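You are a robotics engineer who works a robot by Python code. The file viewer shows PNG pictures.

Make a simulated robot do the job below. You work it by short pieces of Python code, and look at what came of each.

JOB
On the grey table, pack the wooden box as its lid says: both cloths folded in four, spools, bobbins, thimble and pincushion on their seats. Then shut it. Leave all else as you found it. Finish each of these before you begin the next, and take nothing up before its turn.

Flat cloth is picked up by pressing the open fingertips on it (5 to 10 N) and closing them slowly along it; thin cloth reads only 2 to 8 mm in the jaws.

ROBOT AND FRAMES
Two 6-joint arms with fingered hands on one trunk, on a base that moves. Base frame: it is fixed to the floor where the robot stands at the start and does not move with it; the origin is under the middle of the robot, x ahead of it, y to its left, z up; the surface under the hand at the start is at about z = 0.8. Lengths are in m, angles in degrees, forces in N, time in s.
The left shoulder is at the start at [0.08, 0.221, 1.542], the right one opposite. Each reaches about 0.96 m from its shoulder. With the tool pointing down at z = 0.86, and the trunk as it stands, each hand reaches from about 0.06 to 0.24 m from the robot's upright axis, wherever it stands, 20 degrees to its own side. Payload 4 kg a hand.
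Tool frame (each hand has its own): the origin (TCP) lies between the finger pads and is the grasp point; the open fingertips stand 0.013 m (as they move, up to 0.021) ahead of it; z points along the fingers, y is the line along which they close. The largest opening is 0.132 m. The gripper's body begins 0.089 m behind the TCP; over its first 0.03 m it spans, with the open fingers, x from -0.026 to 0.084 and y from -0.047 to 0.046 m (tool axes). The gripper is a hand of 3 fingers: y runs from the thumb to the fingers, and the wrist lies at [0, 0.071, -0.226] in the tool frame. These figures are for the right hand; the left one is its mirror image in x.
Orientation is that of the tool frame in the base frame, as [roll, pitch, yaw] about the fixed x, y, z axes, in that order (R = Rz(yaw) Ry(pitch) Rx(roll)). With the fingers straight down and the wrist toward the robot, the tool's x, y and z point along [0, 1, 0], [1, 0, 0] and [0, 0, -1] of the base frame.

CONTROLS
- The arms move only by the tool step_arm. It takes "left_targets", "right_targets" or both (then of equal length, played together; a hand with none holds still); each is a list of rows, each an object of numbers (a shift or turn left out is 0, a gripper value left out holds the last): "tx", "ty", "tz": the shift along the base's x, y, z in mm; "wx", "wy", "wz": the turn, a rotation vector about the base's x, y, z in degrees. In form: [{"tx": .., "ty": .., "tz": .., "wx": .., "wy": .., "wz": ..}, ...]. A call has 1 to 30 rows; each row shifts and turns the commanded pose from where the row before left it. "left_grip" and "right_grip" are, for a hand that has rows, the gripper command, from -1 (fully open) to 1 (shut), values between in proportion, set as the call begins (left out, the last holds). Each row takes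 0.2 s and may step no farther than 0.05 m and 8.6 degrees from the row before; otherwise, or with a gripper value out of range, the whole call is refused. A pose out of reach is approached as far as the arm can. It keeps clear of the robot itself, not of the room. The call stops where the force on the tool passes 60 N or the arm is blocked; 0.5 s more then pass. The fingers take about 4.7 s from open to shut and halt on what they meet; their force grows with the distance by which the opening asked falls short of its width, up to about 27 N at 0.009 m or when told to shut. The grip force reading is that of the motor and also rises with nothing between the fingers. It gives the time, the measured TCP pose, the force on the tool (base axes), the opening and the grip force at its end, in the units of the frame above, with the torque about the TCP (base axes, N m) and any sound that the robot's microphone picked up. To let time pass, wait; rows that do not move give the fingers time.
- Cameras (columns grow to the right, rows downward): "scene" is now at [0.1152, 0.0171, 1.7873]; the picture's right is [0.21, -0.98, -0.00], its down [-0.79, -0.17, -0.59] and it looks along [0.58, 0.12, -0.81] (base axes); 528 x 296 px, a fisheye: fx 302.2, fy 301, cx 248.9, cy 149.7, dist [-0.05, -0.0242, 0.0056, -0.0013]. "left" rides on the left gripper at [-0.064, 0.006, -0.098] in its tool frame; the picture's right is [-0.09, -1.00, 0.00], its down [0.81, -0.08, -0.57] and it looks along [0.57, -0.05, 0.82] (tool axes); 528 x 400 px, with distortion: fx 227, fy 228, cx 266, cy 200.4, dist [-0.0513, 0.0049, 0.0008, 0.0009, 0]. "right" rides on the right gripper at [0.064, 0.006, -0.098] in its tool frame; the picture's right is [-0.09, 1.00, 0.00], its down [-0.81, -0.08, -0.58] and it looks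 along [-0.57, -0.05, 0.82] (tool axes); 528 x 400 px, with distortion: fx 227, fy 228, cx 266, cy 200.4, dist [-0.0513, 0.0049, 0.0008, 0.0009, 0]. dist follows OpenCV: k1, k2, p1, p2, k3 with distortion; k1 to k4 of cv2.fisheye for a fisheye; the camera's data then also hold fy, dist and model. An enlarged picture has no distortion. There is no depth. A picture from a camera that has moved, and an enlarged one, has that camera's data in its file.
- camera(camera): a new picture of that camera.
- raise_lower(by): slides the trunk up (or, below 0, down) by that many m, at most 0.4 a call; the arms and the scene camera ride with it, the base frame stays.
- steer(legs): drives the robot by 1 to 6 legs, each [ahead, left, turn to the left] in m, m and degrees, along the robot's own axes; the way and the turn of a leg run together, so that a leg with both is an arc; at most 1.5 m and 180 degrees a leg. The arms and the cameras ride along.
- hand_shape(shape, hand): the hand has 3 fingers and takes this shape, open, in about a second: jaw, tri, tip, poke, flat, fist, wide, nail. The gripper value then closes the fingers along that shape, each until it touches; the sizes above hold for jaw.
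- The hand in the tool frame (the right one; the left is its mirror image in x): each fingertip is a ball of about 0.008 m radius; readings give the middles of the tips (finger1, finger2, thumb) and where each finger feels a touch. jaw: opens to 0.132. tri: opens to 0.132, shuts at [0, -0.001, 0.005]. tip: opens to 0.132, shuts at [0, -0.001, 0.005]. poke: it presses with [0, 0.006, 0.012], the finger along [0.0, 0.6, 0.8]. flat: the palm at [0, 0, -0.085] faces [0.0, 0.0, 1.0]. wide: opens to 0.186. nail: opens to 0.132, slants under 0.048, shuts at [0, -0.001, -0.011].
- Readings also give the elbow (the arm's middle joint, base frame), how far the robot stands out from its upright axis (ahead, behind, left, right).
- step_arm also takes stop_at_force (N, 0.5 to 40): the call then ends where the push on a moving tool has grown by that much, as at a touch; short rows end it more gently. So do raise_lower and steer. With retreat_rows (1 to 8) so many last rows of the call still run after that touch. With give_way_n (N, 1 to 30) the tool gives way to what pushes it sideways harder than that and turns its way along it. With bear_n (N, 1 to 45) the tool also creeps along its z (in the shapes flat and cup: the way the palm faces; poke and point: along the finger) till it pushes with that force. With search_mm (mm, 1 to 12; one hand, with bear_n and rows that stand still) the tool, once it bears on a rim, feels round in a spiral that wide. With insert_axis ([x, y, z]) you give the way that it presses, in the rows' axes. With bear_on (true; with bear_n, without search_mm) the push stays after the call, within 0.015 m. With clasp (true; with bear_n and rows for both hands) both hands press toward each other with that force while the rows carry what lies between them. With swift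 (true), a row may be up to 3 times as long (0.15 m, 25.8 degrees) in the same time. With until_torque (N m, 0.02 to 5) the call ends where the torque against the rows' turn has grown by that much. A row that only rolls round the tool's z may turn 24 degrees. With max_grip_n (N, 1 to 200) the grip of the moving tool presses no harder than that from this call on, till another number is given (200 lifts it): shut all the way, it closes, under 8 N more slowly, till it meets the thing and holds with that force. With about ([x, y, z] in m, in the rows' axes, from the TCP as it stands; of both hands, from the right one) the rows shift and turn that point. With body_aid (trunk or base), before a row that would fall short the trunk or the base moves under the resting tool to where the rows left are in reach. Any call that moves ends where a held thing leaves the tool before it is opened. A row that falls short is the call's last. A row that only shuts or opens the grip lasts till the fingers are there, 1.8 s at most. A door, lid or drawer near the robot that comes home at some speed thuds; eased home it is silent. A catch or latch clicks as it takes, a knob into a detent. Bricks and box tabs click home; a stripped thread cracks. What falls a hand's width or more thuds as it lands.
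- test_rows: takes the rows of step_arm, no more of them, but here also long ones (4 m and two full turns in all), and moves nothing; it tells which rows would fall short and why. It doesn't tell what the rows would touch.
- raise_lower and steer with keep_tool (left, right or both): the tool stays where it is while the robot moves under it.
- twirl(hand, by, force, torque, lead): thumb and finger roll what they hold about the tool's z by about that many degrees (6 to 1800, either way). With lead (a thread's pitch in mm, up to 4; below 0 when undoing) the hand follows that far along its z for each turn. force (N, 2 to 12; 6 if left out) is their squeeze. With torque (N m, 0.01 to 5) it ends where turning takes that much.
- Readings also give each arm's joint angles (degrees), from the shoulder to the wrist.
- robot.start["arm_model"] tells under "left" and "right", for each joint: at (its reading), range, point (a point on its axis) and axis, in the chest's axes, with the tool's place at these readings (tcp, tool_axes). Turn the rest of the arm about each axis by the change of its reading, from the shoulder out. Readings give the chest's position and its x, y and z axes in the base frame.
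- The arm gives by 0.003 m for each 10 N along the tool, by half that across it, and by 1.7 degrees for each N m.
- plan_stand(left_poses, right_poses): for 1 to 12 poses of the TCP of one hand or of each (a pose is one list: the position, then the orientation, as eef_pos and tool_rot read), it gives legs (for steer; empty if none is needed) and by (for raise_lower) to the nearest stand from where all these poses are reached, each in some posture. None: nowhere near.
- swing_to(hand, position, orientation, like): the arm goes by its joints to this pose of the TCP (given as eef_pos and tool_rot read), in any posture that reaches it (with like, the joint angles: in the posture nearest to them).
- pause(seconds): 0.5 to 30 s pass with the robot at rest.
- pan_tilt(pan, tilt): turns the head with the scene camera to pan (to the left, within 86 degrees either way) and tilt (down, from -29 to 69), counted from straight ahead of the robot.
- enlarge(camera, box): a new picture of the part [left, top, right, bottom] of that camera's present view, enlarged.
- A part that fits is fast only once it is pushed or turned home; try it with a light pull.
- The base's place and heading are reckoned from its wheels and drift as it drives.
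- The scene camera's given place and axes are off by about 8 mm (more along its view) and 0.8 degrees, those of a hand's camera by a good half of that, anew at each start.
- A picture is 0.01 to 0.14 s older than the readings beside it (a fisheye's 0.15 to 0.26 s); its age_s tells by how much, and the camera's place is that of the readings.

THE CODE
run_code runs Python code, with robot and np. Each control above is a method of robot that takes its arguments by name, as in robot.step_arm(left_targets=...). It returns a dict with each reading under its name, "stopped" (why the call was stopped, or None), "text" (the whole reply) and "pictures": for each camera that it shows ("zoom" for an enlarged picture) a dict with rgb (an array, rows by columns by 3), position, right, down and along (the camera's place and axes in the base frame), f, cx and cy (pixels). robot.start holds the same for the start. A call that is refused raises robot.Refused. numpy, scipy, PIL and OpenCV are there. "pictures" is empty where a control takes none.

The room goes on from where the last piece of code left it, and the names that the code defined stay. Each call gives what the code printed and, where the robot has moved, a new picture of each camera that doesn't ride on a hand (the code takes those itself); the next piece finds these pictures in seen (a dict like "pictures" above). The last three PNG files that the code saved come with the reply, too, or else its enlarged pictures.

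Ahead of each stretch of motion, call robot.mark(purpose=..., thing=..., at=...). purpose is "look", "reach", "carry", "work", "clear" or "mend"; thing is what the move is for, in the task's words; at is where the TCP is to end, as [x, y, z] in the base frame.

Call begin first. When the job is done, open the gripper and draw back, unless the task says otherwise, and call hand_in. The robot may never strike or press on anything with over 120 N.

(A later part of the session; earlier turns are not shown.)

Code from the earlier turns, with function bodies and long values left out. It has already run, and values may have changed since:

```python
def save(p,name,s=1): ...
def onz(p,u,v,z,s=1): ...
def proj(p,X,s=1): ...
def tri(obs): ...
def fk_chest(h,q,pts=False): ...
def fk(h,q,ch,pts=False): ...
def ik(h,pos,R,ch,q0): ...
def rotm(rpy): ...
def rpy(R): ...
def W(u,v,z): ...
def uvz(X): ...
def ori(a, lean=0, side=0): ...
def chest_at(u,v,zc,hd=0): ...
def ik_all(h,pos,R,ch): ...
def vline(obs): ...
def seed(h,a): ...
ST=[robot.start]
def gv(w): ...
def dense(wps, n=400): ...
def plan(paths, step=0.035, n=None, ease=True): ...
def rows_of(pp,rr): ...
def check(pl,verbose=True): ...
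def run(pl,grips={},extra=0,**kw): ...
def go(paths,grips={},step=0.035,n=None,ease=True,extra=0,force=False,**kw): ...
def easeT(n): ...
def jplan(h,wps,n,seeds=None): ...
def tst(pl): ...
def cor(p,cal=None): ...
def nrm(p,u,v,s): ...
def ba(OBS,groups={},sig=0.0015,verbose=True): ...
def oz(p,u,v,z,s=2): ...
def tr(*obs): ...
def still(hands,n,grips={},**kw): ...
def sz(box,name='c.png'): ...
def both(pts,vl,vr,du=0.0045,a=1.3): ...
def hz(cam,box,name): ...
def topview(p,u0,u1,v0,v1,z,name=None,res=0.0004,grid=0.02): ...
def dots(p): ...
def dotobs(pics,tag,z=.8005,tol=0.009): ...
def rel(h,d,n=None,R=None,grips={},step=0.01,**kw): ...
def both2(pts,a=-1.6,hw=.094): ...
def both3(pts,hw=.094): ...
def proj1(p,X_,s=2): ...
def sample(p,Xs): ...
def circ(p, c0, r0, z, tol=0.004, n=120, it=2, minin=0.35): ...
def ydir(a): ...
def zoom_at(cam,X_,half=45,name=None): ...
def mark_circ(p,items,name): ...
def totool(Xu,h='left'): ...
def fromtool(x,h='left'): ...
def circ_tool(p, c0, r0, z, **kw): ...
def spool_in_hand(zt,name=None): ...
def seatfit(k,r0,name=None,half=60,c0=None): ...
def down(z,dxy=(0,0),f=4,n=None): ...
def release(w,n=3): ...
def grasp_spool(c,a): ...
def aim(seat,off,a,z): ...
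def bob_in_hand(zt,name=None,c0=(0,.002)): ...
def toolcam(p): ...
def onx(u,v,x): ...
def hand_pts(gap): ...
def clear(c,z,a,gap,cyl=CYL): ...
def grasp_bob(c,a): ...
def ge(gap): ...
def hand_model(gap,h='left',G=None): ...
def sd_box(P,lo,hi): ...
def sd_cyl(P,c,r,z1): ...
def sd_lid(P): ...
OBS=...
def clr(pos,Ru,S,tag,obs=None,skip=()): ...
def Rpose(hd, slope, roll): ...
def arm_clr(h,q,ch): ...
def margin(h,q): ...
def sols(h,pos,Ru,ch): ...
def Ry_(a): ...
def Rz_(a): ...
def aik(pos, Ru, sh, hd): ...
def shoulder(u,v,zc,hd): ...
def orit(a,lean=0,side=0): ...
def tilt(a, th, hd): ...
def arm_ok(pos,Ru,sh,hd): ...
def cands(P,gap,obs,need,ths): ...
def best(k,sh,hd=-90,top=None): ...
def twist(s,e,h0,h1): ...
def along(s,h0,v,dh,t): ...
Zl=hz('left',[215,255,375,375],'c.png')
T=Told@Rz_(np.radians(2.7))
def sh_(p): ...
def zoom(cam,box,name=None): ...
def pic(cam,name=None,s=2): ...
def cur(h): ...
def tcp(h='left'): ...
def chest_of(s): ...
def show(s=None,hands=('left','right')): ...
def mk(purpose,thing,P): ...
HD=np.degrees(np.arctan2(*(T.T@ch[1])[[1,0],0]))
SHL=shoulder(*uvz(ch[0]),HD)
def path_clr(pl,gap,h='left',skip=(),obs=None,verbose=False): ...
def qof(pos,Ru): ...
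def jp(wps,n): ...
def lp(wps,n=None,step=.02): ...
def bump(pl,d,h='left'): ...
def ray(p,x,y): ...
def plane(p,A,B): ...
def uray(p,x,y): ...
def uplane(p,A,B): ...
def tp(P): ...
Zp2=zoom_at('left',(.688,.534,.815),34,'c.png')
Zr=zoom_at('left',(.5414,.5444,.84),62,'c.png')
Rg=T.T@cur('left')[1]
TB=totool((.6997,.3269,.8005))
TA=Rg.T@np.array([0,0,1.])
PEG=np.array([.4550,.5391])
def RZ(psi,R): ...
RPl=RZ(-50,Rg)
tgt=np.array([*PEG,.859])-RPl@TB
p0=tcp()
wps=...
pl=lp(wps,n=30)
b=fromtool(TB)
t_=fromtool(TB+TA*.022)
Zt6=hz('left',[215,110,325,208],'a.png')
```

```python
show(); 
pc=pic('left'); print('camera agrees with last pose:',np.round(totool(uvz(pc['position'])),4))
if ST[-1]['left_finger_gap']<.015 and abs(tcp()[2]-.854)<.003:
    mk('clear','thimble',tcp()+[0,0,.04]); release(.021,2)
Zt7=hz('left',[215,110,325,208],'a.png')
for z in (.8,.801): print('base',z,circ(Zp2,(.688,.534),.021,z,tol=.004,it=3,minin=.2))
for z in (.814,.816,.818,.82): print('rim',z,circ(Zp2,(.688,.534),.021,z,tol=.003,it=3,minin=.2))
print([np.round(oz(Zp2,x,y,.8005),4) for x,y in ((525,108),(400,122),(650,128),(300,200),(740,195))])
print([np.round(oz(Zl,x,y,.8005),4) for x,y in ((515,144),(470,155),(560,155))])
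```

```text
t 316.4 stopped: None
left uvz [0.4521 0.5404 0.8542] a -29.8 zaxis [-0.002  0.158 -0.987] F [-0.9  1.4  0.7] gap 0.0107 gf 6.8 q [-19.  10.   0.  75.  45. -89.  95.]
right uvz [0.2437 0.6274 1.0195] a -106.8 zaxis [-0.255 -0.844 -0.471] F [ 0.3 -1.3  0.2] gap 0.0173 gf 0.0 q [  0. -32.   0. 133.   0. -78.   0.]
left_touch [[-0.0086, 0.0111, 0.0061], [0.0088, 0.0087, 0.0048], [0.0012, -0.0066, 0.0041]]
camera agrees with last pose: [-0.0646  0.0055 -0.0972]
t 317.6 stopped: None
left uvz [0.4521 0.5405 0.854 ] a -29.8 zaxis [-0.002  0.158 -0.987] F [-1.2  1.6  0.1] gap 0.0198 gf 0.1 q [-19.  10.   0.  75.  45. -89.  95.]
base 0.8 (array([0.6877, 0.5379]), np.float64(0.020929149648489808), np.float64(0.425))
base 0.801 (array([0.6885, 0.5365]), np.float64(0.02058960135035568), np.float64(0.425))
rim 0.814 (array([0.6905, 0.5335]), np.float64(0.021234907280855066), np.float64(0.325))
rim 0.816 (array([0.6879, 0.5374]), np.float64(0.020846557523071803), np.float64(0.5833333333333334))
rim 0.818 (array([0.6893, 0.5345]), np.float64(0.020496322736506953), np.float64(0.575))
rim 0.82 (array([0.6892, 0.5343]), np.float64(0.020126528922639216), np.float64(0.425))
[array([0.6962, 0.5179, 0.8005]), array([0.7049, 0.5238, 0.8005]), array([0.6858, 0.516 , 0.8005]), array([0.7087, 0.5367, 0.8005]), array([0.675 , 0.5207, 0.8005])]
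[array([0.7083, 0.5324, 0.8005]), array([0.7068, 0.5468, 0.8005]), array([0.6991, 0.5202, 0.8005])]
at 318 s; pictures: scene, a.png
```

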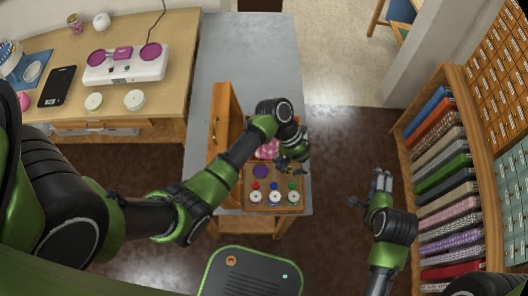

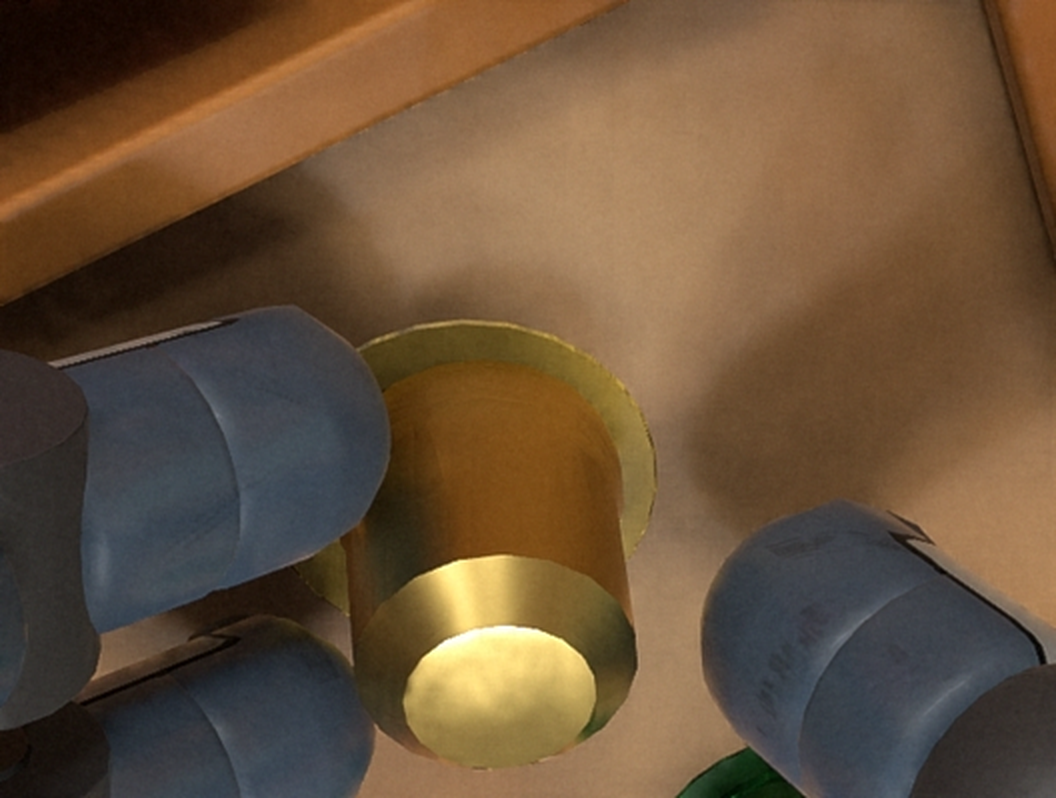

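```python
def cfit(p,px,z):
    q=np.array([oz(p,x,y,z)[:2] for x,y in px]); m=q.mean(0); A_=np.c_[2*(q-m),np.ones(len(q))]; x=np.linalg.lstsq(A_,((q-m)**2).sum(1),rcond=None)[0]
    c=m+x[:2]; r=np.sqrt(x[2]+x[:2]@x[:2]); return np.round(c,4),round(r,4),round(float(np.abs(np.linalg.norm(q-c,axis=1)-r).max()),4)
outer=[(218,215),(250,100),(330,8),(830,510),(740,605),(610,645),(480,618),(350,520),(260,380)]
disc=[(297,250),(320,130),(400,50),(330,395),(420,510),(520,575),(620,592),(700,578)]
cham=[(265,230),(290,130),(370,52),(300,390),(400,520),(500,585),(600,608),(700,588),(780,520),(810,370),(770,230),(690,115),(560,38)]
print('disc',cfit(Zr,disc,.8362))
for z in (.838,.84,.842,.844,.846): print(z,'outer',cfit(Zr,outer,z),'chamfer low',cfit(Zr,cham,z))
# pincushion silhouette: distance of each sight line from the axis, and height there
PC=np.array([.688,.537])
for p,px in ((Zp2,[(283,240),(266,410),(265,435),(277,495),(300,575),(340,640),(420,678),(775,425),(760,505),(720,600),(660,660)]),(Zl,[(447,195),(455,250),(470,280),(587,235),(583,262),(565,290)])):
    for x,y in px:
        a_,d_=uray(p,x,y); t=((PC-a_[:2])@d_[:2])/(d_[:2]@d_[:2]); X_=a_+t*d_; print((x,y),'r %.4f z %.4f'%(np.linalg.norm(X_[:2]-PC),X_[2]),end=' | ')
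    print()
a_,d_=uray(Zl,522,301); t=((PC-a_[:2])@d_[:2])/(d_[:2]@d_[:2]); print('top',a_+t*d_)
```

```text
disc (array([0.5394, 0.5391]), np.float64(0.0222), 0.0002)
0.838 outer (array([0.5404, 0.5394]), np.float64(0.0262), 0.0004) chamfer low (array([0.5403, 0.5392]), np.float64(0.0227), 0.0003)
0.84 outer (array([0.5396, 0.5392]), np.float64(0.0258), 0.0004) chamfer low (array([0.5395, 0.539 ]), np.float64(0.0224), 0.0003)
0.842 outer (array([0.5387, 0.539 ]), np.float64(0.0254), 0.0004) chamfer low (array([0.5387, 0.5388]), np.float64(0.022), 0.0003)
0.844 outer (array([0.5379, 0.5388]), np.float64(0.025), 0.0004) chamfer low (array([0.5378, 0.5386]), np.float64(0.0217), 0.0003)
0.846 outer (array([0.5371, 0.5386]), np.float64(0.0245), 0.0004) chamfer low (array([0.537 , 0.5384]), np.float64(0.0213), 0.0003)
(283, 240) r 0.0207 z 0.7998 | (266, 410) r 0.0208 z 0.8161 | (265, 435) r 0.0207 z 0.8183 | (277, 495) r 0.0193 z 0.8233 | (300, 575) r 0.0170 z 0.8297 | (340, 640) r 0.0136 z 0.8345 | (420, 678) r 0.0074 z 0.8370 | (775, 425) r 0.0208 z 0.8172 | (760, 505) r 0.0191 z 0.8239 | (720, 600) r 0.0155 z 0.8314 | (660, 660) r 0.0107 z 0.8358 | 
(447, 195) r 0.0212 z 0.8029 | (455, 250) r 0.0199 z 0.8216 | (470, 280) r 0.0161 z 0.8314 | (587, 235) r 0.0201 z 0.8202 | (583, 262) r 0.0177 z 0.8286 | (565, 290) r 0.0113 z 0.8367 | 
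top [0.6882 0.5385 0.8388]
at 318 s; pictures: none, as the robot has not moved
```

```python
RING=np.array([.5394,.5391]); OBS['pin']=lambda P:sd_cyl(P,PC,.021,.837)
OBS['small']=lambda P:np.minimum.reduce([sd_cyl(P,(.5555,.587),.0105,.848),sd_cyl(P,(.4999,.5861),.0105,.848),sd_cyl(P,(.4548,.539),.0105,.858),sd_box(P,[.405,.499,.8],[.595,.508,.8405]),sd_box(P,[.586,.341,.8],[.595,.665,.8405])])
S54=hand_model(.054); S48=hand_model(.048); L_=[]
for a in range(50,116,5):
    for th in range(12,30,1):
        got=[]
        for hd in range(-30,31,10):
            Ru=tilt(a,th,hd); P_=np.array([*PC,.8172])-Ru@np.array([0,.001,.0045]); cc=clr(P_,Ru,*S54,obs=('lid',)); m,ca,q=arm_ok(P_,Ru,SHL,HD)
            if cc[0]>.007 and m>10 and ca>.01: got.append((cc[0],a,th,hd,cc,round(m),round(ca,3),np.round(q),np.round([(Ru@x[:3])[2]+P_[2] for x in S54[0][[0,19,34]]],4)))
        if got: print(max(got,key=lambda x:x[0])[1:]); break
Rq=tilt(70,19,0); PB=Rq.T@(np.array([*PC,.8005])-(np.array([*PC,.8172])-Rq@np.array([0,.001,.0045])))
for psi in range(-200,-59,10):
    Ru=RZ(psi,Rq); P_=np.array([*RING,.837])-Ru@PB
    m,ca,q=arm_ok(P_,Ru,SHL,HD); print(psi,round(m),round(ca,3),None if q is None else np.round(q),clr(P_,Ru,*S48,obs=('lid','spools')),clr(P_,Ru,*S48,obs=('small',)))
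```

```text
(50, 25, 0, (0.0078, 'lid', 'th'), 49, np.float64(0.075), array([ 30., -17.,   0.,  91.,  62., -64., 110.]), array([0.8277, 0.8036, 0.8114]))
(55, 21, 0, (0.0074, 'lid', 'th2'), 48, np.float64(0.066), array([ 26., -18.,   0.,  95.,  56., -57., 118.]), array([0.8253, 0.8062, 0.8133]))
(60, 19, 0, (0.0092, 'lid', 'th2'), 46, np.float64(0.059), array([ 23., -19.,   0.,  96.,  51., -52., 126.]), array([0.8237, 0.8078, 0.8146]))
(65, 19, 0, (0.008, 'lid', 'box'), 39, np.float64(0.056), array([ 22., -20.,   0.,  97.,  48., -49., 133.]), array([0.8228, 0.8085, 0.8156]))
(70, 20, 0, (0.0093, 'lid', 'box'), 33, np.float64(0.054), array([ 22., -20.,   0.,  97.,  46., -47., 139.]), array([0.822 , 0.8089, 0.8166]))
(75, 20, 0, (0.0083, 'lid', 'box'), 26, np.float64(0.05), array([ 20., -21.,   0.,  98.,  41., -44., 146.]), array([0.8209, 0.8098, 0.8177]))
(80, 20, 0, (0.0077, 'lid', 'box'), 17, np.float64(0.046), array([ 19., -21.,   0.,  99.,  36., -42., 155.]), array([0.8199, 0.8107, 0.8188]))
(85, 21, 10, (0.009, 'lid', 'box'), 12, np.float64(0.042), array([ 18., -23.,   0.,  99.,  35., -36., 160.]), array([0.8211, 0.8094, 0.8177]))
(90, 24, 20, (0.0138, 'lid', 'box'), 11, np.float64(0.041), array([ 18., -25.,   0.,  99.,  37., -30., 161.]), array([0.8228, 0.8074, 0.8166]))
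(95, 28, 30, (0.0182, 'lid', 'f'), 12, np.float64(0.041), array([ 18., -27.,   0.,  99.,  43., -22., 160.]), array([0.825 , 0.8049, 0.8151]))
(105, 20, 0, (0.0088, 'lid', 'box'), 16, np.float64(0.02), array([  12.,  -21.,    0.,  101.,    5.,  -41., -156.]), array([0.8144, 0.8158, 0.8237]))
(110, 21, 0, (0.0077, 'lid', 'f'), 23, np.float64(0.019), array([  12.,  -21.,    0.,  101.,    2.,  -42., -149.]), array([0.8131, 0.8169, 0.8249]))
(115, 27, 0, (0.0073, 'lid', 'f'), 22, np.float64(0.035), array([  16.,  -20.,    0.,   99.,    9.,  -44., -150.]), array([0.8105, 0.8183, 0.8282]))
-200 -15 0.044 [ -30.   16.    0.   66.  -10. -130.   10.] (0.0297, 'spools', 'th2') (0.0044, 'small', 'f')
-190 -15 0.047 [ -28.   17.    0.   63.   -3. -130.   20.] (0.0275, 'spools', 'th2') (0.003, 'small', 'f')
-180 -14 0.048 [ -26.   18.    0.   62.    5. -129.   30.] (0.0274, 'spools', 'th2') (-0.0002, 'small', 'f')
-170 -13 0.048 [ -23.   19.    0.   60.   12. -128.   39.] (0.0291, 'spools', 'th2') (-0.0022, 'small', 'f')
-160 -11 0.046 [ -21.   19.    0.   60.   19. -126.   48.] (0.0327, 'spools', 'th2') (-0.0029, 'small', 'f')
-150 -8 0.044 [ -18.   19.    0.   61.   25. -123.   57.] (0.0331, 'spools', 'th2') (-0.0029, 'small', 'f')
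-140 -5 0.04 [ -16.   18.    0.   62.   30. -120.   65.] (0.0325, 'lid', 'f') (-0.0029, 'small', 'f')
-130 -1 0.026 [ -14.   17.    0.   64.   35. -116.   73.] (0.0286, 'lid', 'f') (-0.0029, 'small', 'f')
-120 3 0.014 [ -12.   15.    0.   66.   39. -112.   80.] (0.023, 'lid', 'f') (-0.0028, 'small', 'f')
-110 7 0.003 [ -10.   13.    0.   69.   43. -108.   87.] (0.0142, 'lid', 'wrist') (-0.002, 'small', 'f')
-100 12 -0.006 [  -8.   10.    0.   73.   46. -103.   93.] (-0.0022, 'lid', 'wrist') (0.0001, 'small', 'f')
-90 18 -0.017 [ -6.   8.   0.  76.  48. -97. 100.] (-0.0152, 'lid', 'wrist') (0.0035, 'small', 'f')
-80 24 -0.023 [ -5.   5.   0.  80.  49. -91. 106.] (-0.0231, 'lid', 'wrist') (0.0077, 'small', 'f')
-70 30 -0.031 [ -4.   2.   0.  83.  49. -85. 112.] (-0.0349, 'lid', 'wrist') (0.0074, 'small', 'f')
-60 37 -0.034 [ -3.  -1.   0.  87.  49. -78. 119.] (-0.0444, 'lid', 'wrist') (0.0062, 'small', 'f')
at 318 s; pictures: none, as the robot has not moved
```

```python
L_=[]
for dz in (0,.08):
  sh=SHL+[0,0,dz]
  for a in range(55,116,5):
    for hd in range(-45,21,5):
        for th in range(18,30):
            Ru=tilt(a,th,hd); off=[(Ru@np.array(x))[2] for x in ((0,-.028,.004),(-.012,.027,.005),(.012,.027,.005))]
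            P_=np.array([*PC,0])-Ru@np.array([0,.001,.0045]); P_[2]=.8138-min(off); cc=clr(P_,Ru,*S54,obs=('lid',))
            if cc[0]<.007: continue
            m,ca,q=arm_ok(P_,Ru,sh,HD)
            if m>8 and ca>.015:
                PB=Ru.T@(np.array([*PC,.8005])-P_); bb=(-99,)
                for psi in range(-200,-89,10):
                    R2=RZ(psi,Ru); P2=np.array([*RING,.837])-R2@PB; m2,c2,q2=arm_ok(P2,R2,SHL+[0,0,.08],HD); c3=clr(P2,R2,*S48,obs=('lid','spools'))
                    sc=min(m2,c2*500,c3[0]*1000)
                    if sc>bb[0]: bb=(round(sc),psi,np.round(q2))
                L_.append((np.round(max(off)-min(off),4),dz,a,hd,th,np.round(P_[2]+np.array(off),4),round(m),np.round(q),bb))
            break
L_.sort(key=lambda x:x[0]+2*(x[5][0]-.8138)**2*100)
for x in L_[:30]: print(x)
```

```text
(np.float64(0.0079), 0, 105, 0, 20, array([0.8138, 0.8138, 0.8217]), 16, array([  12.,  -21.,    0.,  100.,    5.,  -41., -156.]), (22, -140, array([-15.,  17.,   0.,  51.,  34., -90.,  86.])))
(np.float64(0.0079), 0.08, 105, 0, 20, array([0.8138, 0.8138, 0.8217]), 13, array([  12.,  -16.,    0.,   82.,    7.,  -27., -159.]), (22, -140, array([-15.,  17.,   0.,  51.,  34., -90.,  86.])))
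(np.float64(0.0083), 0, 110, 5, 21, array([0.8138, 0.8138, 0.8221]), 24, array([  11.,  -22.,    0.,  101.,    1.,  -40., -148.]), (23, -150, array([-16.,  19.,   0.,  49.,  32., -92.,  83.])))
(np.float64(0.0083), 0.08, 110, 5, 21, array([0.8138, 0.8138, 0.8221]), 24, array([  11.,  -17.,    0.,   82.,    1.,  -27., -148.]), (23, -150, array([-16.,  19.,   0.,  49.,  32., -92.,  83.])))
(np.float64(0.0081), 0, 105, 5, 20, array([0.8155, 0.8138, 0.8219]), 16, array([  12.,  -22.,    0.,  101.,    4.,  -38., -156.]), (22, -140, array([-14.,  17.,   0.,  50.,  35., -91.,  85.])))
(np.float64(0.0081), 0.08, 105, 5, 20, array([0.8155, 0.8138, 0.8219]), 14, array([  12.,  -17.,    0.,   83.,    6.,  -25., -158.]), (22, -140, array([-14.,  17.,   0.,  50.,  35., -91.,  85.])))
(np.float64(0.0087), 0, 80, -25, 22, array([0.8138, 0.8139, 0.8225]), 10, array([ 19., -16.,   0.,  96.,  31., -52., 162.]), (23, -120, array([-16.,  20.,   0.,  47.,  31., -92.,  84.])))
(np.float64(0.0087), 0.08, 80, -25, 22, array([0.8138, 0.8139, 0.8225]), 21, array([ 19., -11.,   0.,  77.,  38., -41., 151.]), (23, -120, array([-16.,  20.,   0.,  47.,  31., -92.,  84.])))
(np.float64(0.0087), 0.08, 85, -20, 22, array([0.8138, 0.8139, 0.8225]), 14, array([ 18., -12.,   0.,  78.,  35., -38., 158.]), (23, -120, array([-15.,  19.,   0.,  48.,  33., -90.,  87.])))
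(np.float64(0.0085), 0, 80, -20, 21, array([0.8155, 0.8138, 0.8223]), 11, array([ 19., -17.,   0.,  97.,  31., -50., 161.]), (23, -120, array([-15.,  19.,   0.,  47.,  33., -92.,  82.])))
(np.float64(0.0085), 0.08, 80, -20, 21, array([0.8155, 0.8138, 0.8223]), 22, array([ 19., -12.,   0.,  78.,  39., -39., 150.]), (23, -120, array([-15.,  19.,   0.,  47.,  33., -92.,  82.])))
(np.float64(0.0085), 0.08, 85, -15, 21, array([0.8155, 0.8138, 0.8223]), 15, array([ 18., -13.,   0.,  79.,  36., -35., 157.]), (22, -120, array([-14.,  18.,   0.,  49.,  35., -91.,  86.])))
(np.float64(0.0092), 0, 75, -30, 23, array([0.8138, 0.8139, 0.823 ]), 16, array([ 20., -14.,   0.,  95.,  34., -56., 156.]), (24, -110, array([-15.,  20.,   0.,  47.,  33., -90.,  87.])))
(np.float64(0.0092), 0.08, 75, -30, 23, array([0.8138, 0.8139, 0.823 ]), 27, array([ 20.,  -9.,   0.,  76.,  41., -45., 145.]), (24, -110, array([-15.,  20.,   0.,  47.,  33., -90.,  87.])))
(np.float64(0.0094), 0, 105, -5, 20, array([0.8138, 0.8154, 0.8232]), 15, array([  12.,  -20.,    0.,  100.,    5.,  -43., -157.]), (23, -140, array([-15.,  16.,   0.,  53.,  32., -90.,  87.])))
(np.float64(0.0094), 0.08, 105, -5, 20, array([0.8138, 0.8154, 0.8232]), 13, array([  12.,  -15.,    0.,   82.,    7.,  -30., -159.]), (23, -140, array([-15.,  16.,   0.,  53.,  32., -90.,  87.])))
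(np.float64(0.0089), 0, 70, -30, 22, array([0.8156, 0.8138, 0.8227]), 22, array([ 20., -14.,   0.,  94.,  37., -57., 150.]), (23, -110, array([-15.,  20.,   0.,  46.,  33., -92.,  83.])))
(np.float64(0.0089), 0, 75, -25, 22, array([0.8156, 0.8138, 0.8227]), 17, array([ 20., -16.,   0.,  96.,  35., -54., 155.]), (22, -110, array([-14.,  19.,   0.,  47.,  34., -91.,  86.])))
(np.float64(0.0089), 0, 110, 10, 22, array([0.8156, 0.8138, 0.8227]), 24, array([  12.,  -23.,    0.,  101.,    2.,  -37., -148.]), (23, -150, array([-15.,  20.,   0.,  46.,  33., -92.,  83.])))
(np.float64(0.0089), 0.08, 70, -30, 22, array([0.8156, 0.8138, 0.8227]), 34, array([ 20.,  -9.,   0.,  76.,  44., -47., 138.]), (23, -110, array([-15.,  20.,   0.,  46.,  33., -92.,  83.])))
(np.float64(0.0089), 0.08, 75, -25, 22, array([0.8156, 0.8138, 0.8227]), 29, array([ 20., -11.,   0.,  77.,  43., -43., 143.]), (22, -110, array([-14.,  19.,   0.,  47.,  34., -91.,  86.])))
(np.float64(0.0089), 0.08, 110, 10, 22, array([0.8156, 0.8138, 0.8227]), 23, array([  12.,  -18.,    0.,   83.,    2.,  -24., -149.]), (23, -150, array([-15.,  20.,   0.,  46.,  33., -92.,  83.])))
(np.float64(0.0096), 0, 70, -35, 24, array([0.8138, 0.814 , 0.8234]), 21, array([ 21., -13.,   0.,  93.,  37., -60., 151.]), (23, -110, array([-16.,  22.,   0.,  43.,  31., -92.,  84.])))
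(np.float64(0.0096), 0.08, 70, -35, 24, array([0.8138, 0.814 , 0.8234]), 32, array([ 21.,  -8.,   0.,  74.,  43., -49., 140.]), (23, -110, array([-16.,  22.,   0.,  43.,  31., -92.,  84.])))
(np.float64(0.0098), 0, 110, 0, 21, array([0.8138, 0.8156, 0.8236]), 23, array([  12.,  -21.,    0.,  100.,    2.,  -42., -149.]), (24, -150, array([-16.,  18.,   0.,  51.,  30., -91.,  84.])))
(np.float64(0.0098), 0.08, 110, 0, 21, array([0.8138, 0.8156, 0.8236]), 22, array([  12.,  -16.,    0.,   82.,    2.,  -29., -150.]), (24, -150, array([-16.,  18.,   0.,  51.,  30., -91.,  84.])))
(np.float64(0.0092), 0, 65, -35, 23, array([0.8156, 0.8138, 0.823 ]), 27, array([ 21., -13.,   0.,  93.,  39., -61., 145.]), (23, -100, array([-14.,  20.,   0.,  45.,  34., -91.,  86.])))
(np.float64(0.0092), 0.08, 65, -35, 23, array([0.8156, 0.8138, 0.823 ]), 39, array([ 21.,  -8.,   0.,  74.,  46., -51., 133.]), (23, -100, array([-14.,  20.,   0.,  45.,  34., -91.,  86.])))
(np.float64(0.01), 0, 65, -40, 25, array([0.8138, 0.814 , 0.8238]), 26, array([ 21., -11.,   0.,  91.,  39., -64., 146.]), (24, -100, array([-15.,  22.,   0.,  43.,  32., -90.,  88.])))
(np.float64(0.01), 0.08, 65, -40, 25, array([0.8138, 0.814 , 0.8238]), 37, array([ 21.,  -6.,   0.,  72.,  44., -53., 135.]), (24, -100, array([-15.,  22.,   0.,  43.,  32., -90.,  88.])))
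at 318 s; pictures: none, as the robot has not moved
```

```python
mk('clear','thimble',tcp()+[0,0,.08])
ST.append(robot.raise_lower(by=0.08)); show(hands=('left',))
ch=chest_of(ST[-1]); SHL=shoulder(*uvz(ch[0]),HD); print(SHL)
Zt8=zoom_at('left',(.50,.57,.845),90,'a.png')
RQ=tilt(72,23,-30); off=[(RQ@np.array(x))[2] for x in ((0,-.028,.004),(-.012,.027,.005),(.012,.027,.005))]
GQ=np.array([*PC,0])-RQ@np.array([0,.001,.0045]); GQ[2]=.8138-min(off); print(GQ,GQ[2]+np.array(off),clr(GQ,RQ,*S54,obs=('lid',)))
hov=GQ-RQ[:,2]*.04; p0=tcp(); R0=T.T@cur('left')[1]
wps=[(np.array([.51,.57,1.03]),tilt(-10,8,-70)),(np.array([.62,.595,1.08]),tilt(10,8,-55)),(np.array([.725,.575,1.06]),tilt(35,12,-40)),(np.array([.76,.53,.96]),tilt(60,20,-30)),(hov,RQ)]
pl=lp(wps,n=28); path_clr(pl,.054); ok=check(pl) and tst(pl)
```

```text
t 319.1 stopped: None
left uvz [0.4527 0.5408 0.9332] a -29.8 zaxis [-0.002  0.158 -0.987] F [-0.9  1.5  0. ] gap 0.0198 gf 0.0 q [-19.  10.   0.  75.  45. -89.  95.]
[0.7665 0.8346 1.5819]
[0.6892 0.5352 0.8208] [0.8148 0.8138 0.823 ] (0.0089, 'lid', 'box')
hand ((0.0159, 'pin', 'f'), 28) arm ((0.08, 'lid'), 28) max step 0.030 5.3
left n 28 max err 0.0 qmin [-18. -19.   0.  74.  40. -96.  95.] qmax [ 35.  10.   0. 129.  45. -53. 144.]
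every row is in reach
at 319 s; pictures: scene, a.png
```

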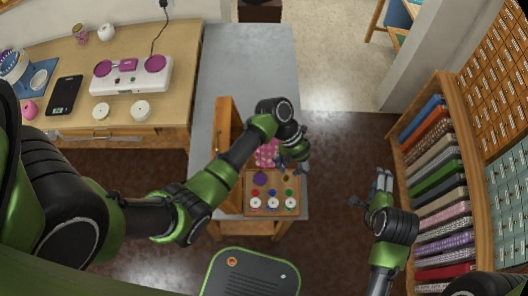

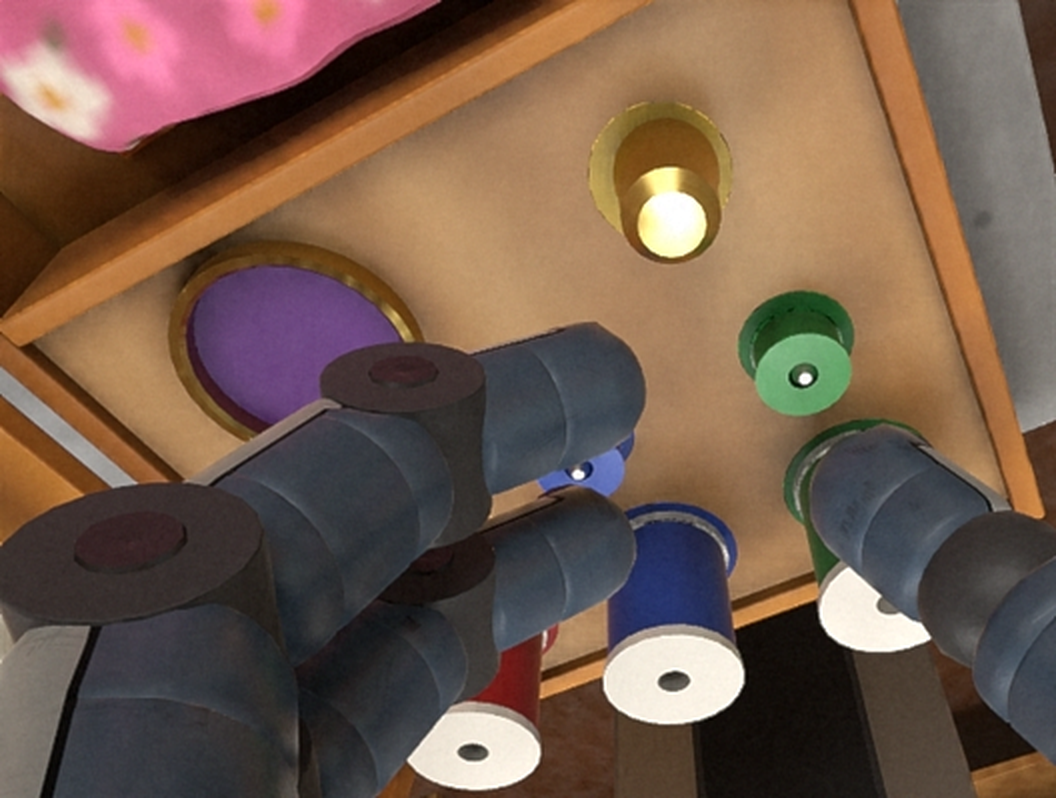

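```python
print('ring again',circ(Zt8,RING,.0257,.8405,tol=.002,it=3,minin=.25))
mk('reach','pincushion',hov); run(pl,{'left':gv(.054)})
Zp3=zoom_at('left',(*PC,.815),62,'a.png'); L6=pic('left','l.png')
print('base',circ(Zp3,PC,.0208,.8005,tol=.003,it=3,minin=.2),'rim',circ(Zp3,PC,.0208,.8165,tol=.002,it=3,minin=.2))
```

```text
ring again (array([0.5404, 0.5391]), np.float64(0.025443755960804317), np.float64(0.6))
t 325.2 stopped: None
left uvz [0.7029 0.5267 0.8585] a 71.0 zaxis [-0.335  0.196 -0.922] F [0.1 0.3 0.6] gap 0.0527 gf 0.0 q [ 24. -11.   0.  84.  40. -54. 144.]
base (array([0.688, 0.537]), np.float64(0.020957639081568606), np.float64(0.55)) rim (array([0.6874, 0.5373]), np.float64(0.019808734054844495), np.float64(0.5166666666666667))
at 325 s; pictures: scene, a.png, l.png
```

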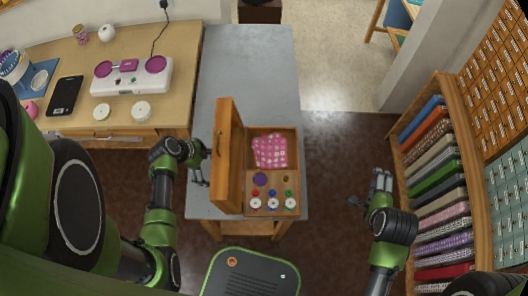

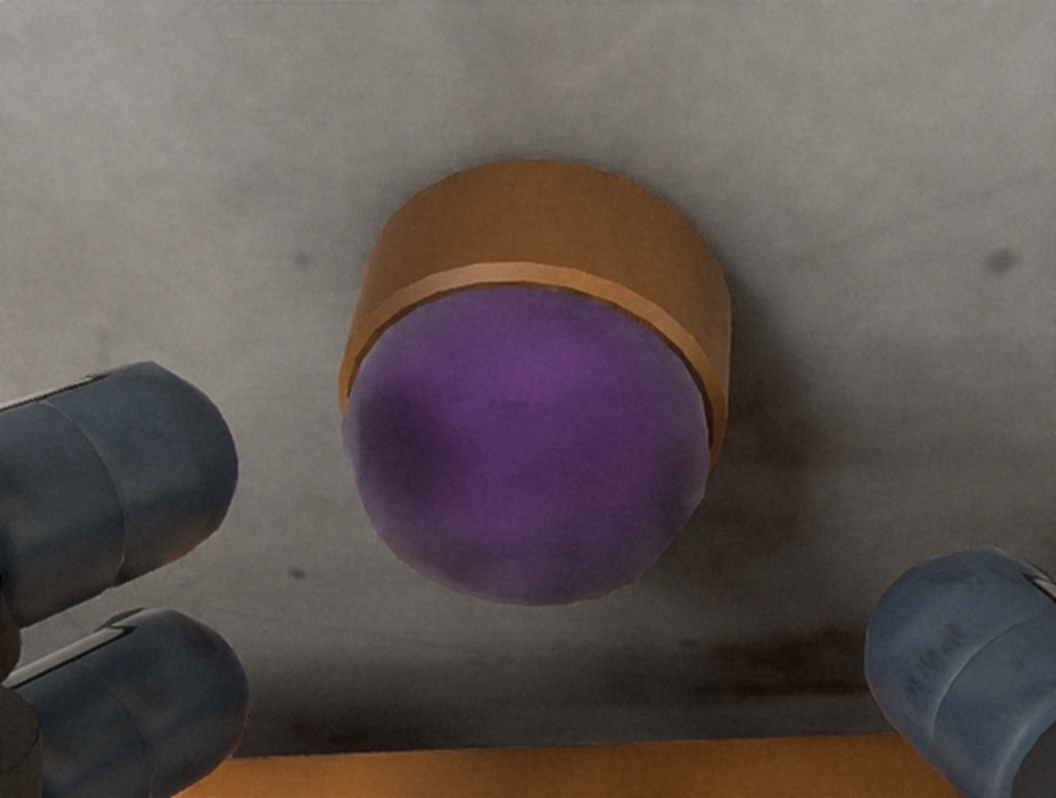

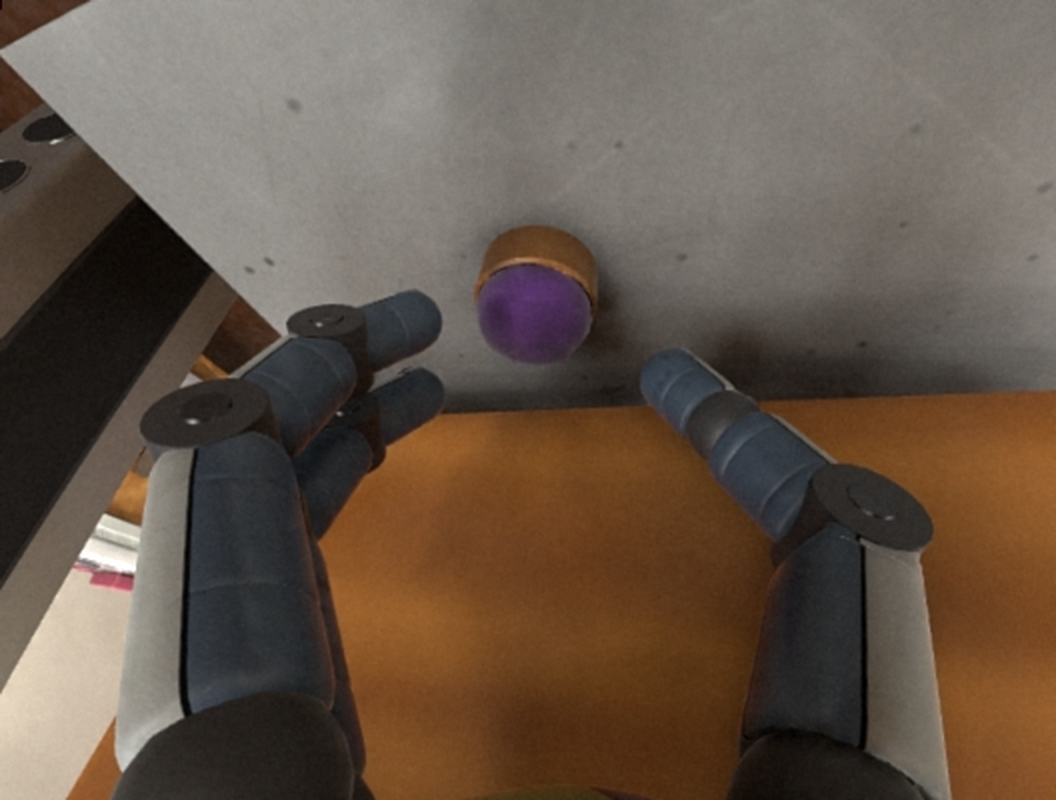

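```python
pl=lp([(GQ,RQ)],n=7); path_clr(pl,.053,obs=('lid','table','pin'))
mk('reach','pincushion',GQ); run(pl,stop_at_force=3)
if ST[-1]['stopped'] is None:
    still(('left',),5,{'left':1},max_grip_n=8)
print(ST[-1]['left_fingertips'])
Zp4=hz('left',[190,105,345,222],'a.png')
print('base',circ(Zp4,PC,.0208,.8005,tol=.003,it=3,minin=.2))
for z in (.8165,.8175): print('rim',circ(Zp4,PC,.0208,z,tol=.0012,it=3,minin=.15))
```

```text
hand ((0.0027, 'pin', 'f'), 4) arm ((0.057, 'lid'), 7) max step 0.007 0.0
t 327.4 stopped: None
left uvz [0.6894 0.5357 0.8214] a 70.9 zaxis [-0.335  0.197 -0.922] F [-0.5  0.5 -0.7] gap 0.0527 gf 0.1 q [ 21. -10.   0.  77.  43. -47. 140.]
t 329.4 stopped: None
left uvz [0.6894 0.5357 0.8206] a 71.0 zaxis [-0.335  0.196 -0.922] F [-0.4  0.5 -0.9] gap 0.034 gf 8.6 q [ 21. -10.   0.  76.  44. -47. 140.]
left_touch [[-0.0091, 0.0208, 0.0062], [0.0078, 0.0201, 0.0056], [0.0002, -0.0185, 0.0053]]
[[-0.0121, 0.027, 0.0052], [0.0125, 0.0244, 0.0049], [0.0001, -0.0258, 0.0039]]
base (array([0.6885, 0.5371]), np.float64(0.020868437115701265), np.float64(0.5916666666666667))
rim (array([0.6892, 0.5372]), np.float64(0.020649646245397203), np.float64(0.55))
rim (array([0.6885, 0.5376]), np.float64(0.019997650962409685), np.float64(0.5416666666666666))
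at 329 s; pictures: scene, a.png
```

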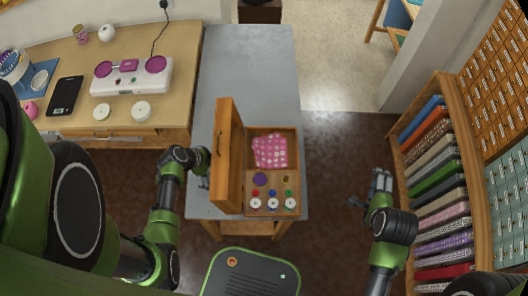

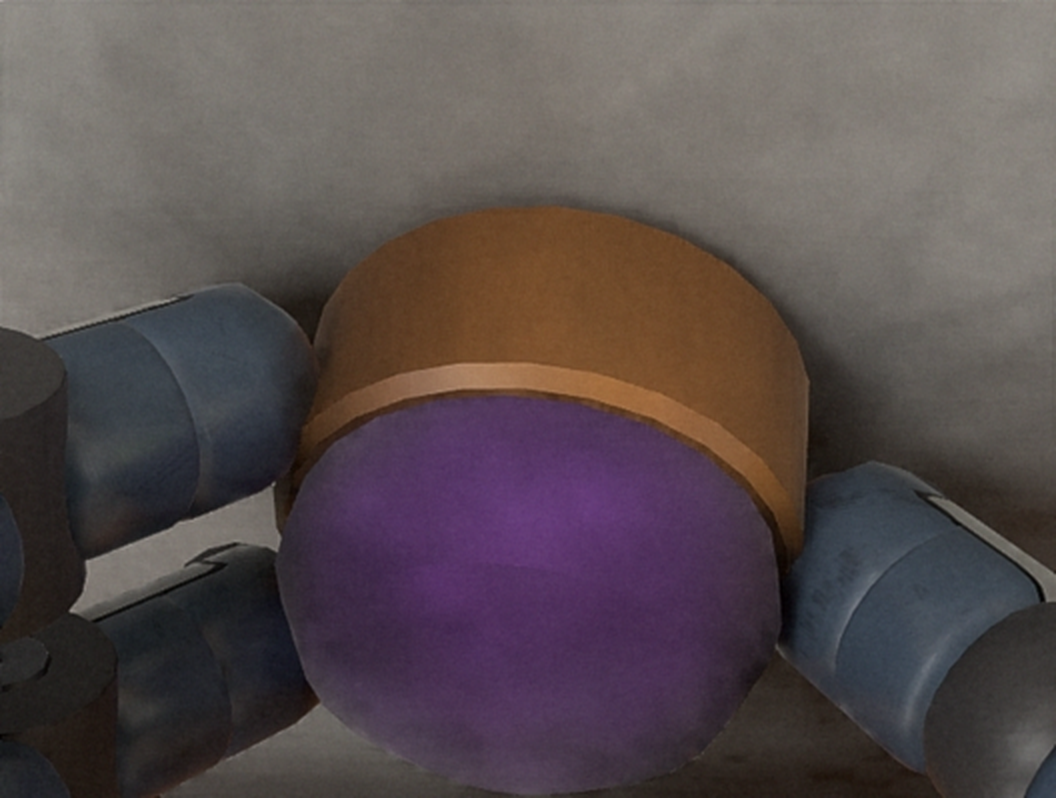

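```python
Rg=T.T@cur('left')[1]; PB=totool((.6885,.5371,.8005)); PA=Rg.T@np.array([0,0,1.]); print(PB,PA); OBS.pop('pin')
RING=np.array([.5399,.5391])
for psi in (-100,-110,-120,-130):
    R2=RZ(psi,Rg); P2=np.array([*RING,.837])-R2@PB; m2,c2,q2=arm_ok(P2,R2,SHL,HD); print(psi,round(m2),round(c2,3),np.round(q2),clr(P2,R2,*S48,obs=('lid','spools')),clr(P2,R2,*S48,obs=('small',)))
PSI=-115; RPl=RZ(PSI,Rg); tgt=np.array([*RING,.851])-RPl@PB; p0=tcp()
wps=[(p0+[.008,-.002,.03],Rg),(np.array([.745,.54,.96]),RZ(-8,Rg)),(np.array([.725,.58,1.065]),RZ(-25,Rg)),(np.array([.63,.60,1.088]),RZ(-50,Rg)),(np.array([.55,.575,1.03]),RZ(-80,Rg)),(np.array([tgt[0],tgt[1],.925]),RZ(PSI+5,Rg)),(tgt,RPl)]
pl=lp(wps,n=30); path_clr(pl,.034,obs=('lid','spools','small','t2'),verbose=True)
cc=[(round(float(sd_lid(np.array([uvz(p_)+T.T@r_@(PB+PA*.014)]))[0]-.026),3),i) for i,(p_,r_) in enumerate(zip(pl['left'][0],pl['left'][1].as_matrix()))]; print('cushion to lid',min(cc))
ok=check(pl) and tst(pl)
```

```text
[-0.0065 -0.0006  0.0191] [ 0.3795  0.0822 -0.9215]
-100 27 0.045 [-13.  18.   0.  49.  36. -88.  91.] (0.0198, 'lid', 'f') (0.0035, 'small', 'f')
-110 23 0.058 [-15.  20.   0.  46.  33. -92.  85.] (0.0232, 'lid', 'f') (0.002, 'small', 'f')
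-120 20 0.071 [-17.  22.   0.  44.  29. -95.  78.] (0.0261, 'lid', 'f') (0.0016, 'small', 'f')
-130 17 0.081 [-19.  22.   0.  42.  25. -98.  71.] (0.0292, 'lid', 'f') (0.0016, 'small', 'f')
0 [0.689 0.536 0.821] (0.0086, 'lid', 'box') (0.056, 'lid') [ 21.  -9.   0.  75.  43. -47. 141.] 0.0
1 [0.691 0.535 0.826] (0.009, 'lid', 'box') (0.058, 'lid') [ 21. -10.   0.  77.  43. -48. 141.] 0.0
2 [0.693 0.534 0.836] (0.0098, 'lid', 'box') (0.063, 'lid') [ 22. -10.   0.  79.  42. -49. 142.] 0.0
3 [0.697 0.534 0.85 ] (0.0113, 'lid', 'box') (0.071, 'lid') [ 22. -11.   0.  83.  41. -52. 144.] 0.0
4 [0.704 0.534 0.867] (0.0149, 'lid', 'box') (0.085, 'lid') [ 24. -12.   0.  86.  40. -56. 144.] 0.0
5 [0.715 0.535 0.888] (0.0245, 'lid', 'box') (0.102, 'lid') [ 26. -12.   0.  91.  39. -61. 143.] 0.0
6 [0.73  0.536 0.913] (0.0401, 'lid', 'palm') (0.121, 'lid') [ 29. -13.   0.  95.  39. -67. 142.] 0.0
7 [0.742 0.538 0.941] (0.0463, 'lid', 'th2') (0.139, 'lid') [ 31. -13.   0. 100.  39. -73. 142.] 0.0
8 [0.745 0.542 0.97 ] (0.0414, 'lid', 'th2') (0.152, 'lid') [ 32. -13.   0. 105.  39. -79. 142.] 0.0
9 [0.742 0.552 1.004] (0.0333, 'lid', 'th2') (0.162, 'lid') [ 31. -13.   0. 111.  39. -86. 142.] 0.0
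10 [0.736 0.566 1.038] (0.0293, 'lid', 'th') (0.171, 'lid') [ 30. -14.   0. 117.  40. -93. 143.] 0.0
11 [0.728 0.578 1.061] (0.0296, 'lid', 'th') (0.177, 'lid') [ 29. -14.   0. 122.  40. -98. 143.] 0.0
12 [0.715 0.585 1.071] (0.0277, 'lid', 'th') (0.178, 'lid') [  26.  -14.    0.  123.   41. -101.  143.] 0.0
13 [0.693 0.591 1.079] (0.0325, 'lid', 'th') (0.176, 'lid') [  20.  -14.    0.  124.   42. -102.  143.] 0.0
14 [0.665 0.597 1.085] (0.0421, 'lid', 'th') (0.172, 'lid') [  14.  -13.    0.  124.   42. -103.  144.] 0.0
15 [0.639 0.6   1.088] (0.0474, 'lid', 'th') (0.165, 'lid') [   8.  -11.    0.  123.   42. -103.  145.] 0.0
16 [0.619 0.599 1.087] (0.0436, 'lid', 'f') (0.157, 'lid') [   3.   -9.    0.  121.   42. -104.  144.] 0.0
17 [0.599 0.596 1.079] (0.0355, 'lid', 'f') (0.147, 'lid') [  -1.   -7.    0.  118.   42. -104.  142.] 0.0
18 [0.579 0.591 1.067] (0.0331, 'lid', 'f') (0.136, 'lid') [  -5.   -4.    0.  113.   42. -104.  138.] 0.0
19 [0.563 0.584 1.052] (0.0376, 'lid', 'f') (0.126, 'lid') [  -8.   -1.    0.  107.   42. -104.  134.] 0.0
20 [0.552 0.578 1.036] (0.0404, 'lid', 'f') (0.117, 'lid') [ -10.    1.    0.  102.   42. -105.  129.] 0.0
21 [0.548 0.571 1.021] (0.0411, 'lid', 'f') (0.111, 'lid') [ -11.    3.    0.   97.   41. -105.  124.] 0.0
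22 [0.544 0.562 1.003] (0.0417, 'lid', 'f') (0.103, 'lid') [ -12.    6.    0.   91.   41. -106.  117.] 0.0
23 [0.541 0.552 0.982] (0.0419, 'lid', 'f') (0.093, 'lid') [ -13.    9.    0.   84.   39. -106.  110.] 0.0
24 [0.539 0.544 0.96 ] (0.0413, 'lid', 'f') (0.084, 'lid') [ -14.   11.    0.   77.   37. -106.  103.] 0.0
25 [0.538 0.54  0.939] (0.04, 'lid', 'f') (0.077, 'lid') [ -14.   13.    0.   71.   35. -105.   97.] 0.0
26 [0.538 0.539 0.921] (0.0382, 'lid', 'f') (0.071, 'lid') [ -15.   15.    0.   65.   34. -104.   92.] 0.0
27 [0.538 0.539 0.903] (0.0357, 'lid', 'f') (0.065, 'lid') [ -15.   16.    0.   60.   33. -101.   89.] 0.0
28 [0.538 0.539 0.888] (0.0328, 'small', 'f') (0.061, 'lid') [-16.  17.   0.  56.  32. -99.  86.] 0.0
29 [0.538 0.539 0.877] (0.0221, 'small', 'f') (0.058, 'lid') [-16.  19.   0.  52.  31. -97.  85.] 0.0
30 [0.538 0.539 0.871] (0.0159, 'small', 'f') (0.057, 'lid') [-16.  19.   0.  50.  31. -96.  83.] 0.0
hand ((0.0086, 'lid', 'box'), 0) arm ((0.056, 'lid'), 0) max step 0.037 6.0
cushion to lid (0.016, 1)
left n 30 max err 0.0 qmin [ -16.  -14.    0.   50.   31. -106.   83.] qmax [ 32.  19.   0. 124.  43. -47. 145.]
every row is in reach
at 329 s; pictures: scene
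```

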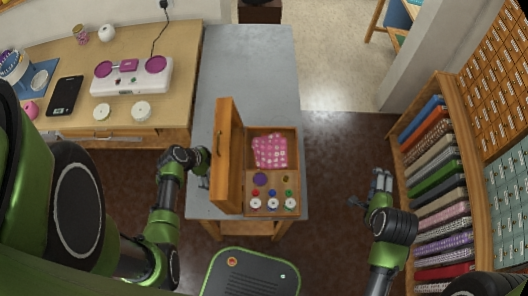

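```python
PSI=-103; RPl=RZ(PSI,Rg); tgt=np.array([*RING,.851])-RPl@PB
wps=[(p0+[.008,-.002,.03],Rg),(np.array([.745,.54,.96]),RZ(-8,Rg)),(np.array([.725,.58,1.065]),RZ(-25,Rg)),(np.array([.63,.60,1.088]),RZ(-48,Rg)),(np.array([.55,.575,1.03]),RZ(-75,Rg)),(np.array([tgt[0],tgt[1],.925]),RZ(PSI+4,Rg)),(tgt,RPl)]
pl=lp(wps,n=30); path_clr(pl,.034,obs=('lid','spools','small','t2'))
if check(pl) and tst(pl):
    mk('carry','pincushion',tgt-[0,0,.014]); run(pl)
    Zp5=hz('left',[180,85,355,222],'a.png'); b=fromtool(PB); print('expected base',b,'axis',T.T@cur('left')[1]@PA)
    print('base',circ(Zp5,b,.0208,b[2],tol=.002,it=3,minin=.2),'rim',circ(Zp5,b,.0207,b[2]+.016,tol=.0012,it=3,minin=.15))
    print('ring',circ(Zp5,RING,.0257,.8358,tol=.0015,it=3,minin=.15),circ(Zp5,RING,.0223,.8395,tol=.0012,it=3,minin=.15))
```

```text
hand ((0.0086, 'lid', 'box'), 0) arm ((0.044, 'lid'), 30) max step 0.035 5.6
left n 30 max err 0.0 qmin [ -14.  -14.    0.   53.   35. -103.   91.] qmax [ 32.  17.   0. 124.  43. -47. 146.]
every row is in reach
t 336.0 stopped: None
left uvz [0.5376 0.5384 0.8713] a -31.6 zaxis [ 0.265  0.292 -0.919] F [-0.6  1.3  0.4] gap 0.0328 gf 7.8 q [-14.  17.   0.  54.  35. -93.  92.]
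left_touch [[-0.0085, 0.0212, 0.0058], [0.0078, 0.0195, 0.0069], [0.0003, -0.0193, 0.0051]]
expected base [0.5391 0.5391 0.8512] axis [-0.0007 -0.0077  1.    ]
base (array([0.5386, 0.5385]), np.float64(0.02109877054369641), np.float64(0.575)) rim (array([0.5398, 0.5392]), np.float64(0.02041377354861303), np.float64(0.5))
ring (array([0.54  , 0.5389]), np.float64(0.02561299439882322), np.float64(0.5333333333333333)) (array([0.5401, 0.54  ]), np.float64(0.023014705953382234), np.float64(0.5833333333333334))
at 336 s; pictures: scene, a.png
```

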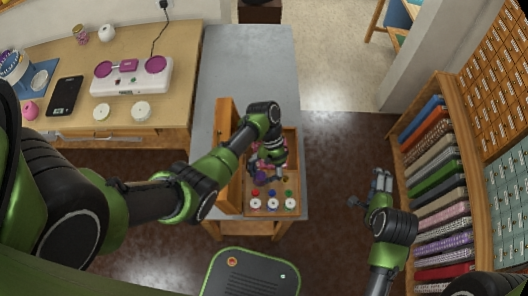

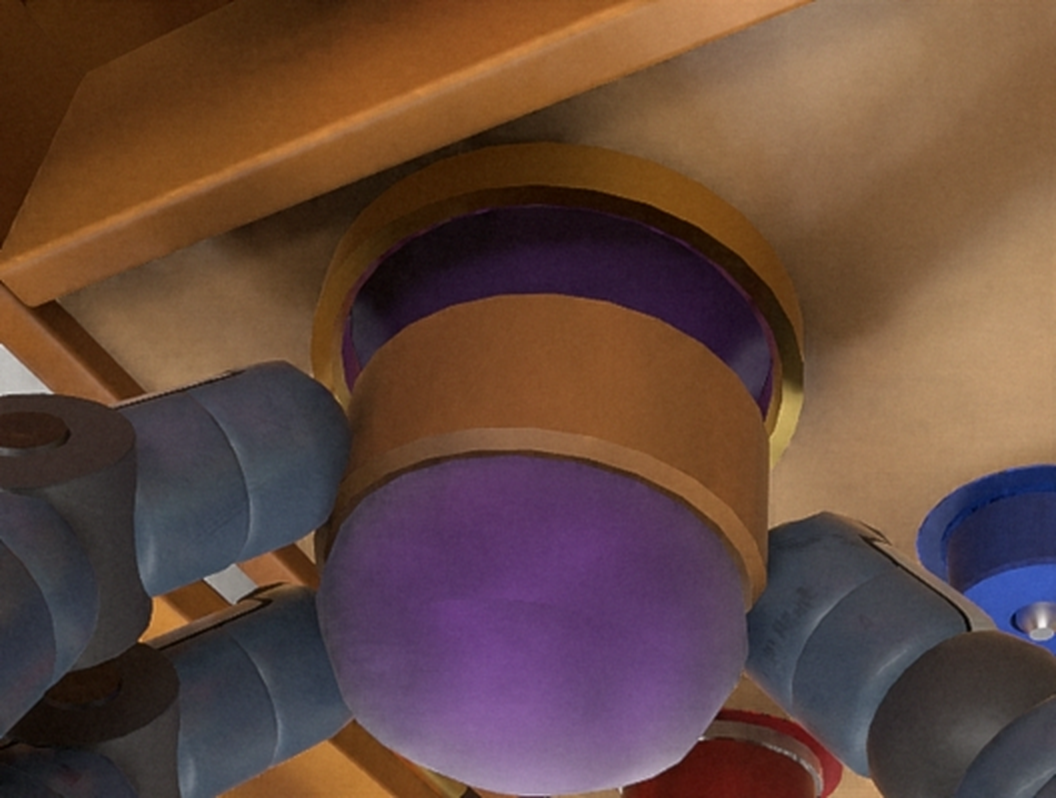

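```python
down(.8570,(.0012,.0003),f=3,n=6); b=fromtool(PB); print(b)
Zp6=hz('left',[180,85,355,222],'a.png')
print('ring',circ(Zp6,RING,.0257,.8358,tol=.0015,it=3,minin=.15),'rim',circ(Zp6,b,.0207,b[2]+.016,tol=.0012,it=3,minin=.15))
```

```text
t 337.6 stopped: None
left uvz [0.5392 0.5385 0.8571] a -31.6 zaxis [ 0.265  0.292 -0.919] F [-0.4  1.2 -0.2] gap 0.0318 gf 7.8 q [-14.  18.   0.  49.  35. -90.  90.]
left_touch [[-0.0089, 0.02, 0.0062], [0.0083, 0.0194, 0.0059], [-0.0002, -0.0198, 0.0057]]
[0.5408 0.5391 0.837 ]
ring (array([0.5396, 0.5384]), np.float64(0.025266308770796594), np.float64(0.4583333333333333)) rim (array([0.5402, 0.5396]), np.float64(0.020401320755021445), np.float64(0.44166666666666665))
at 338 s; pictures: scene, a.png
```

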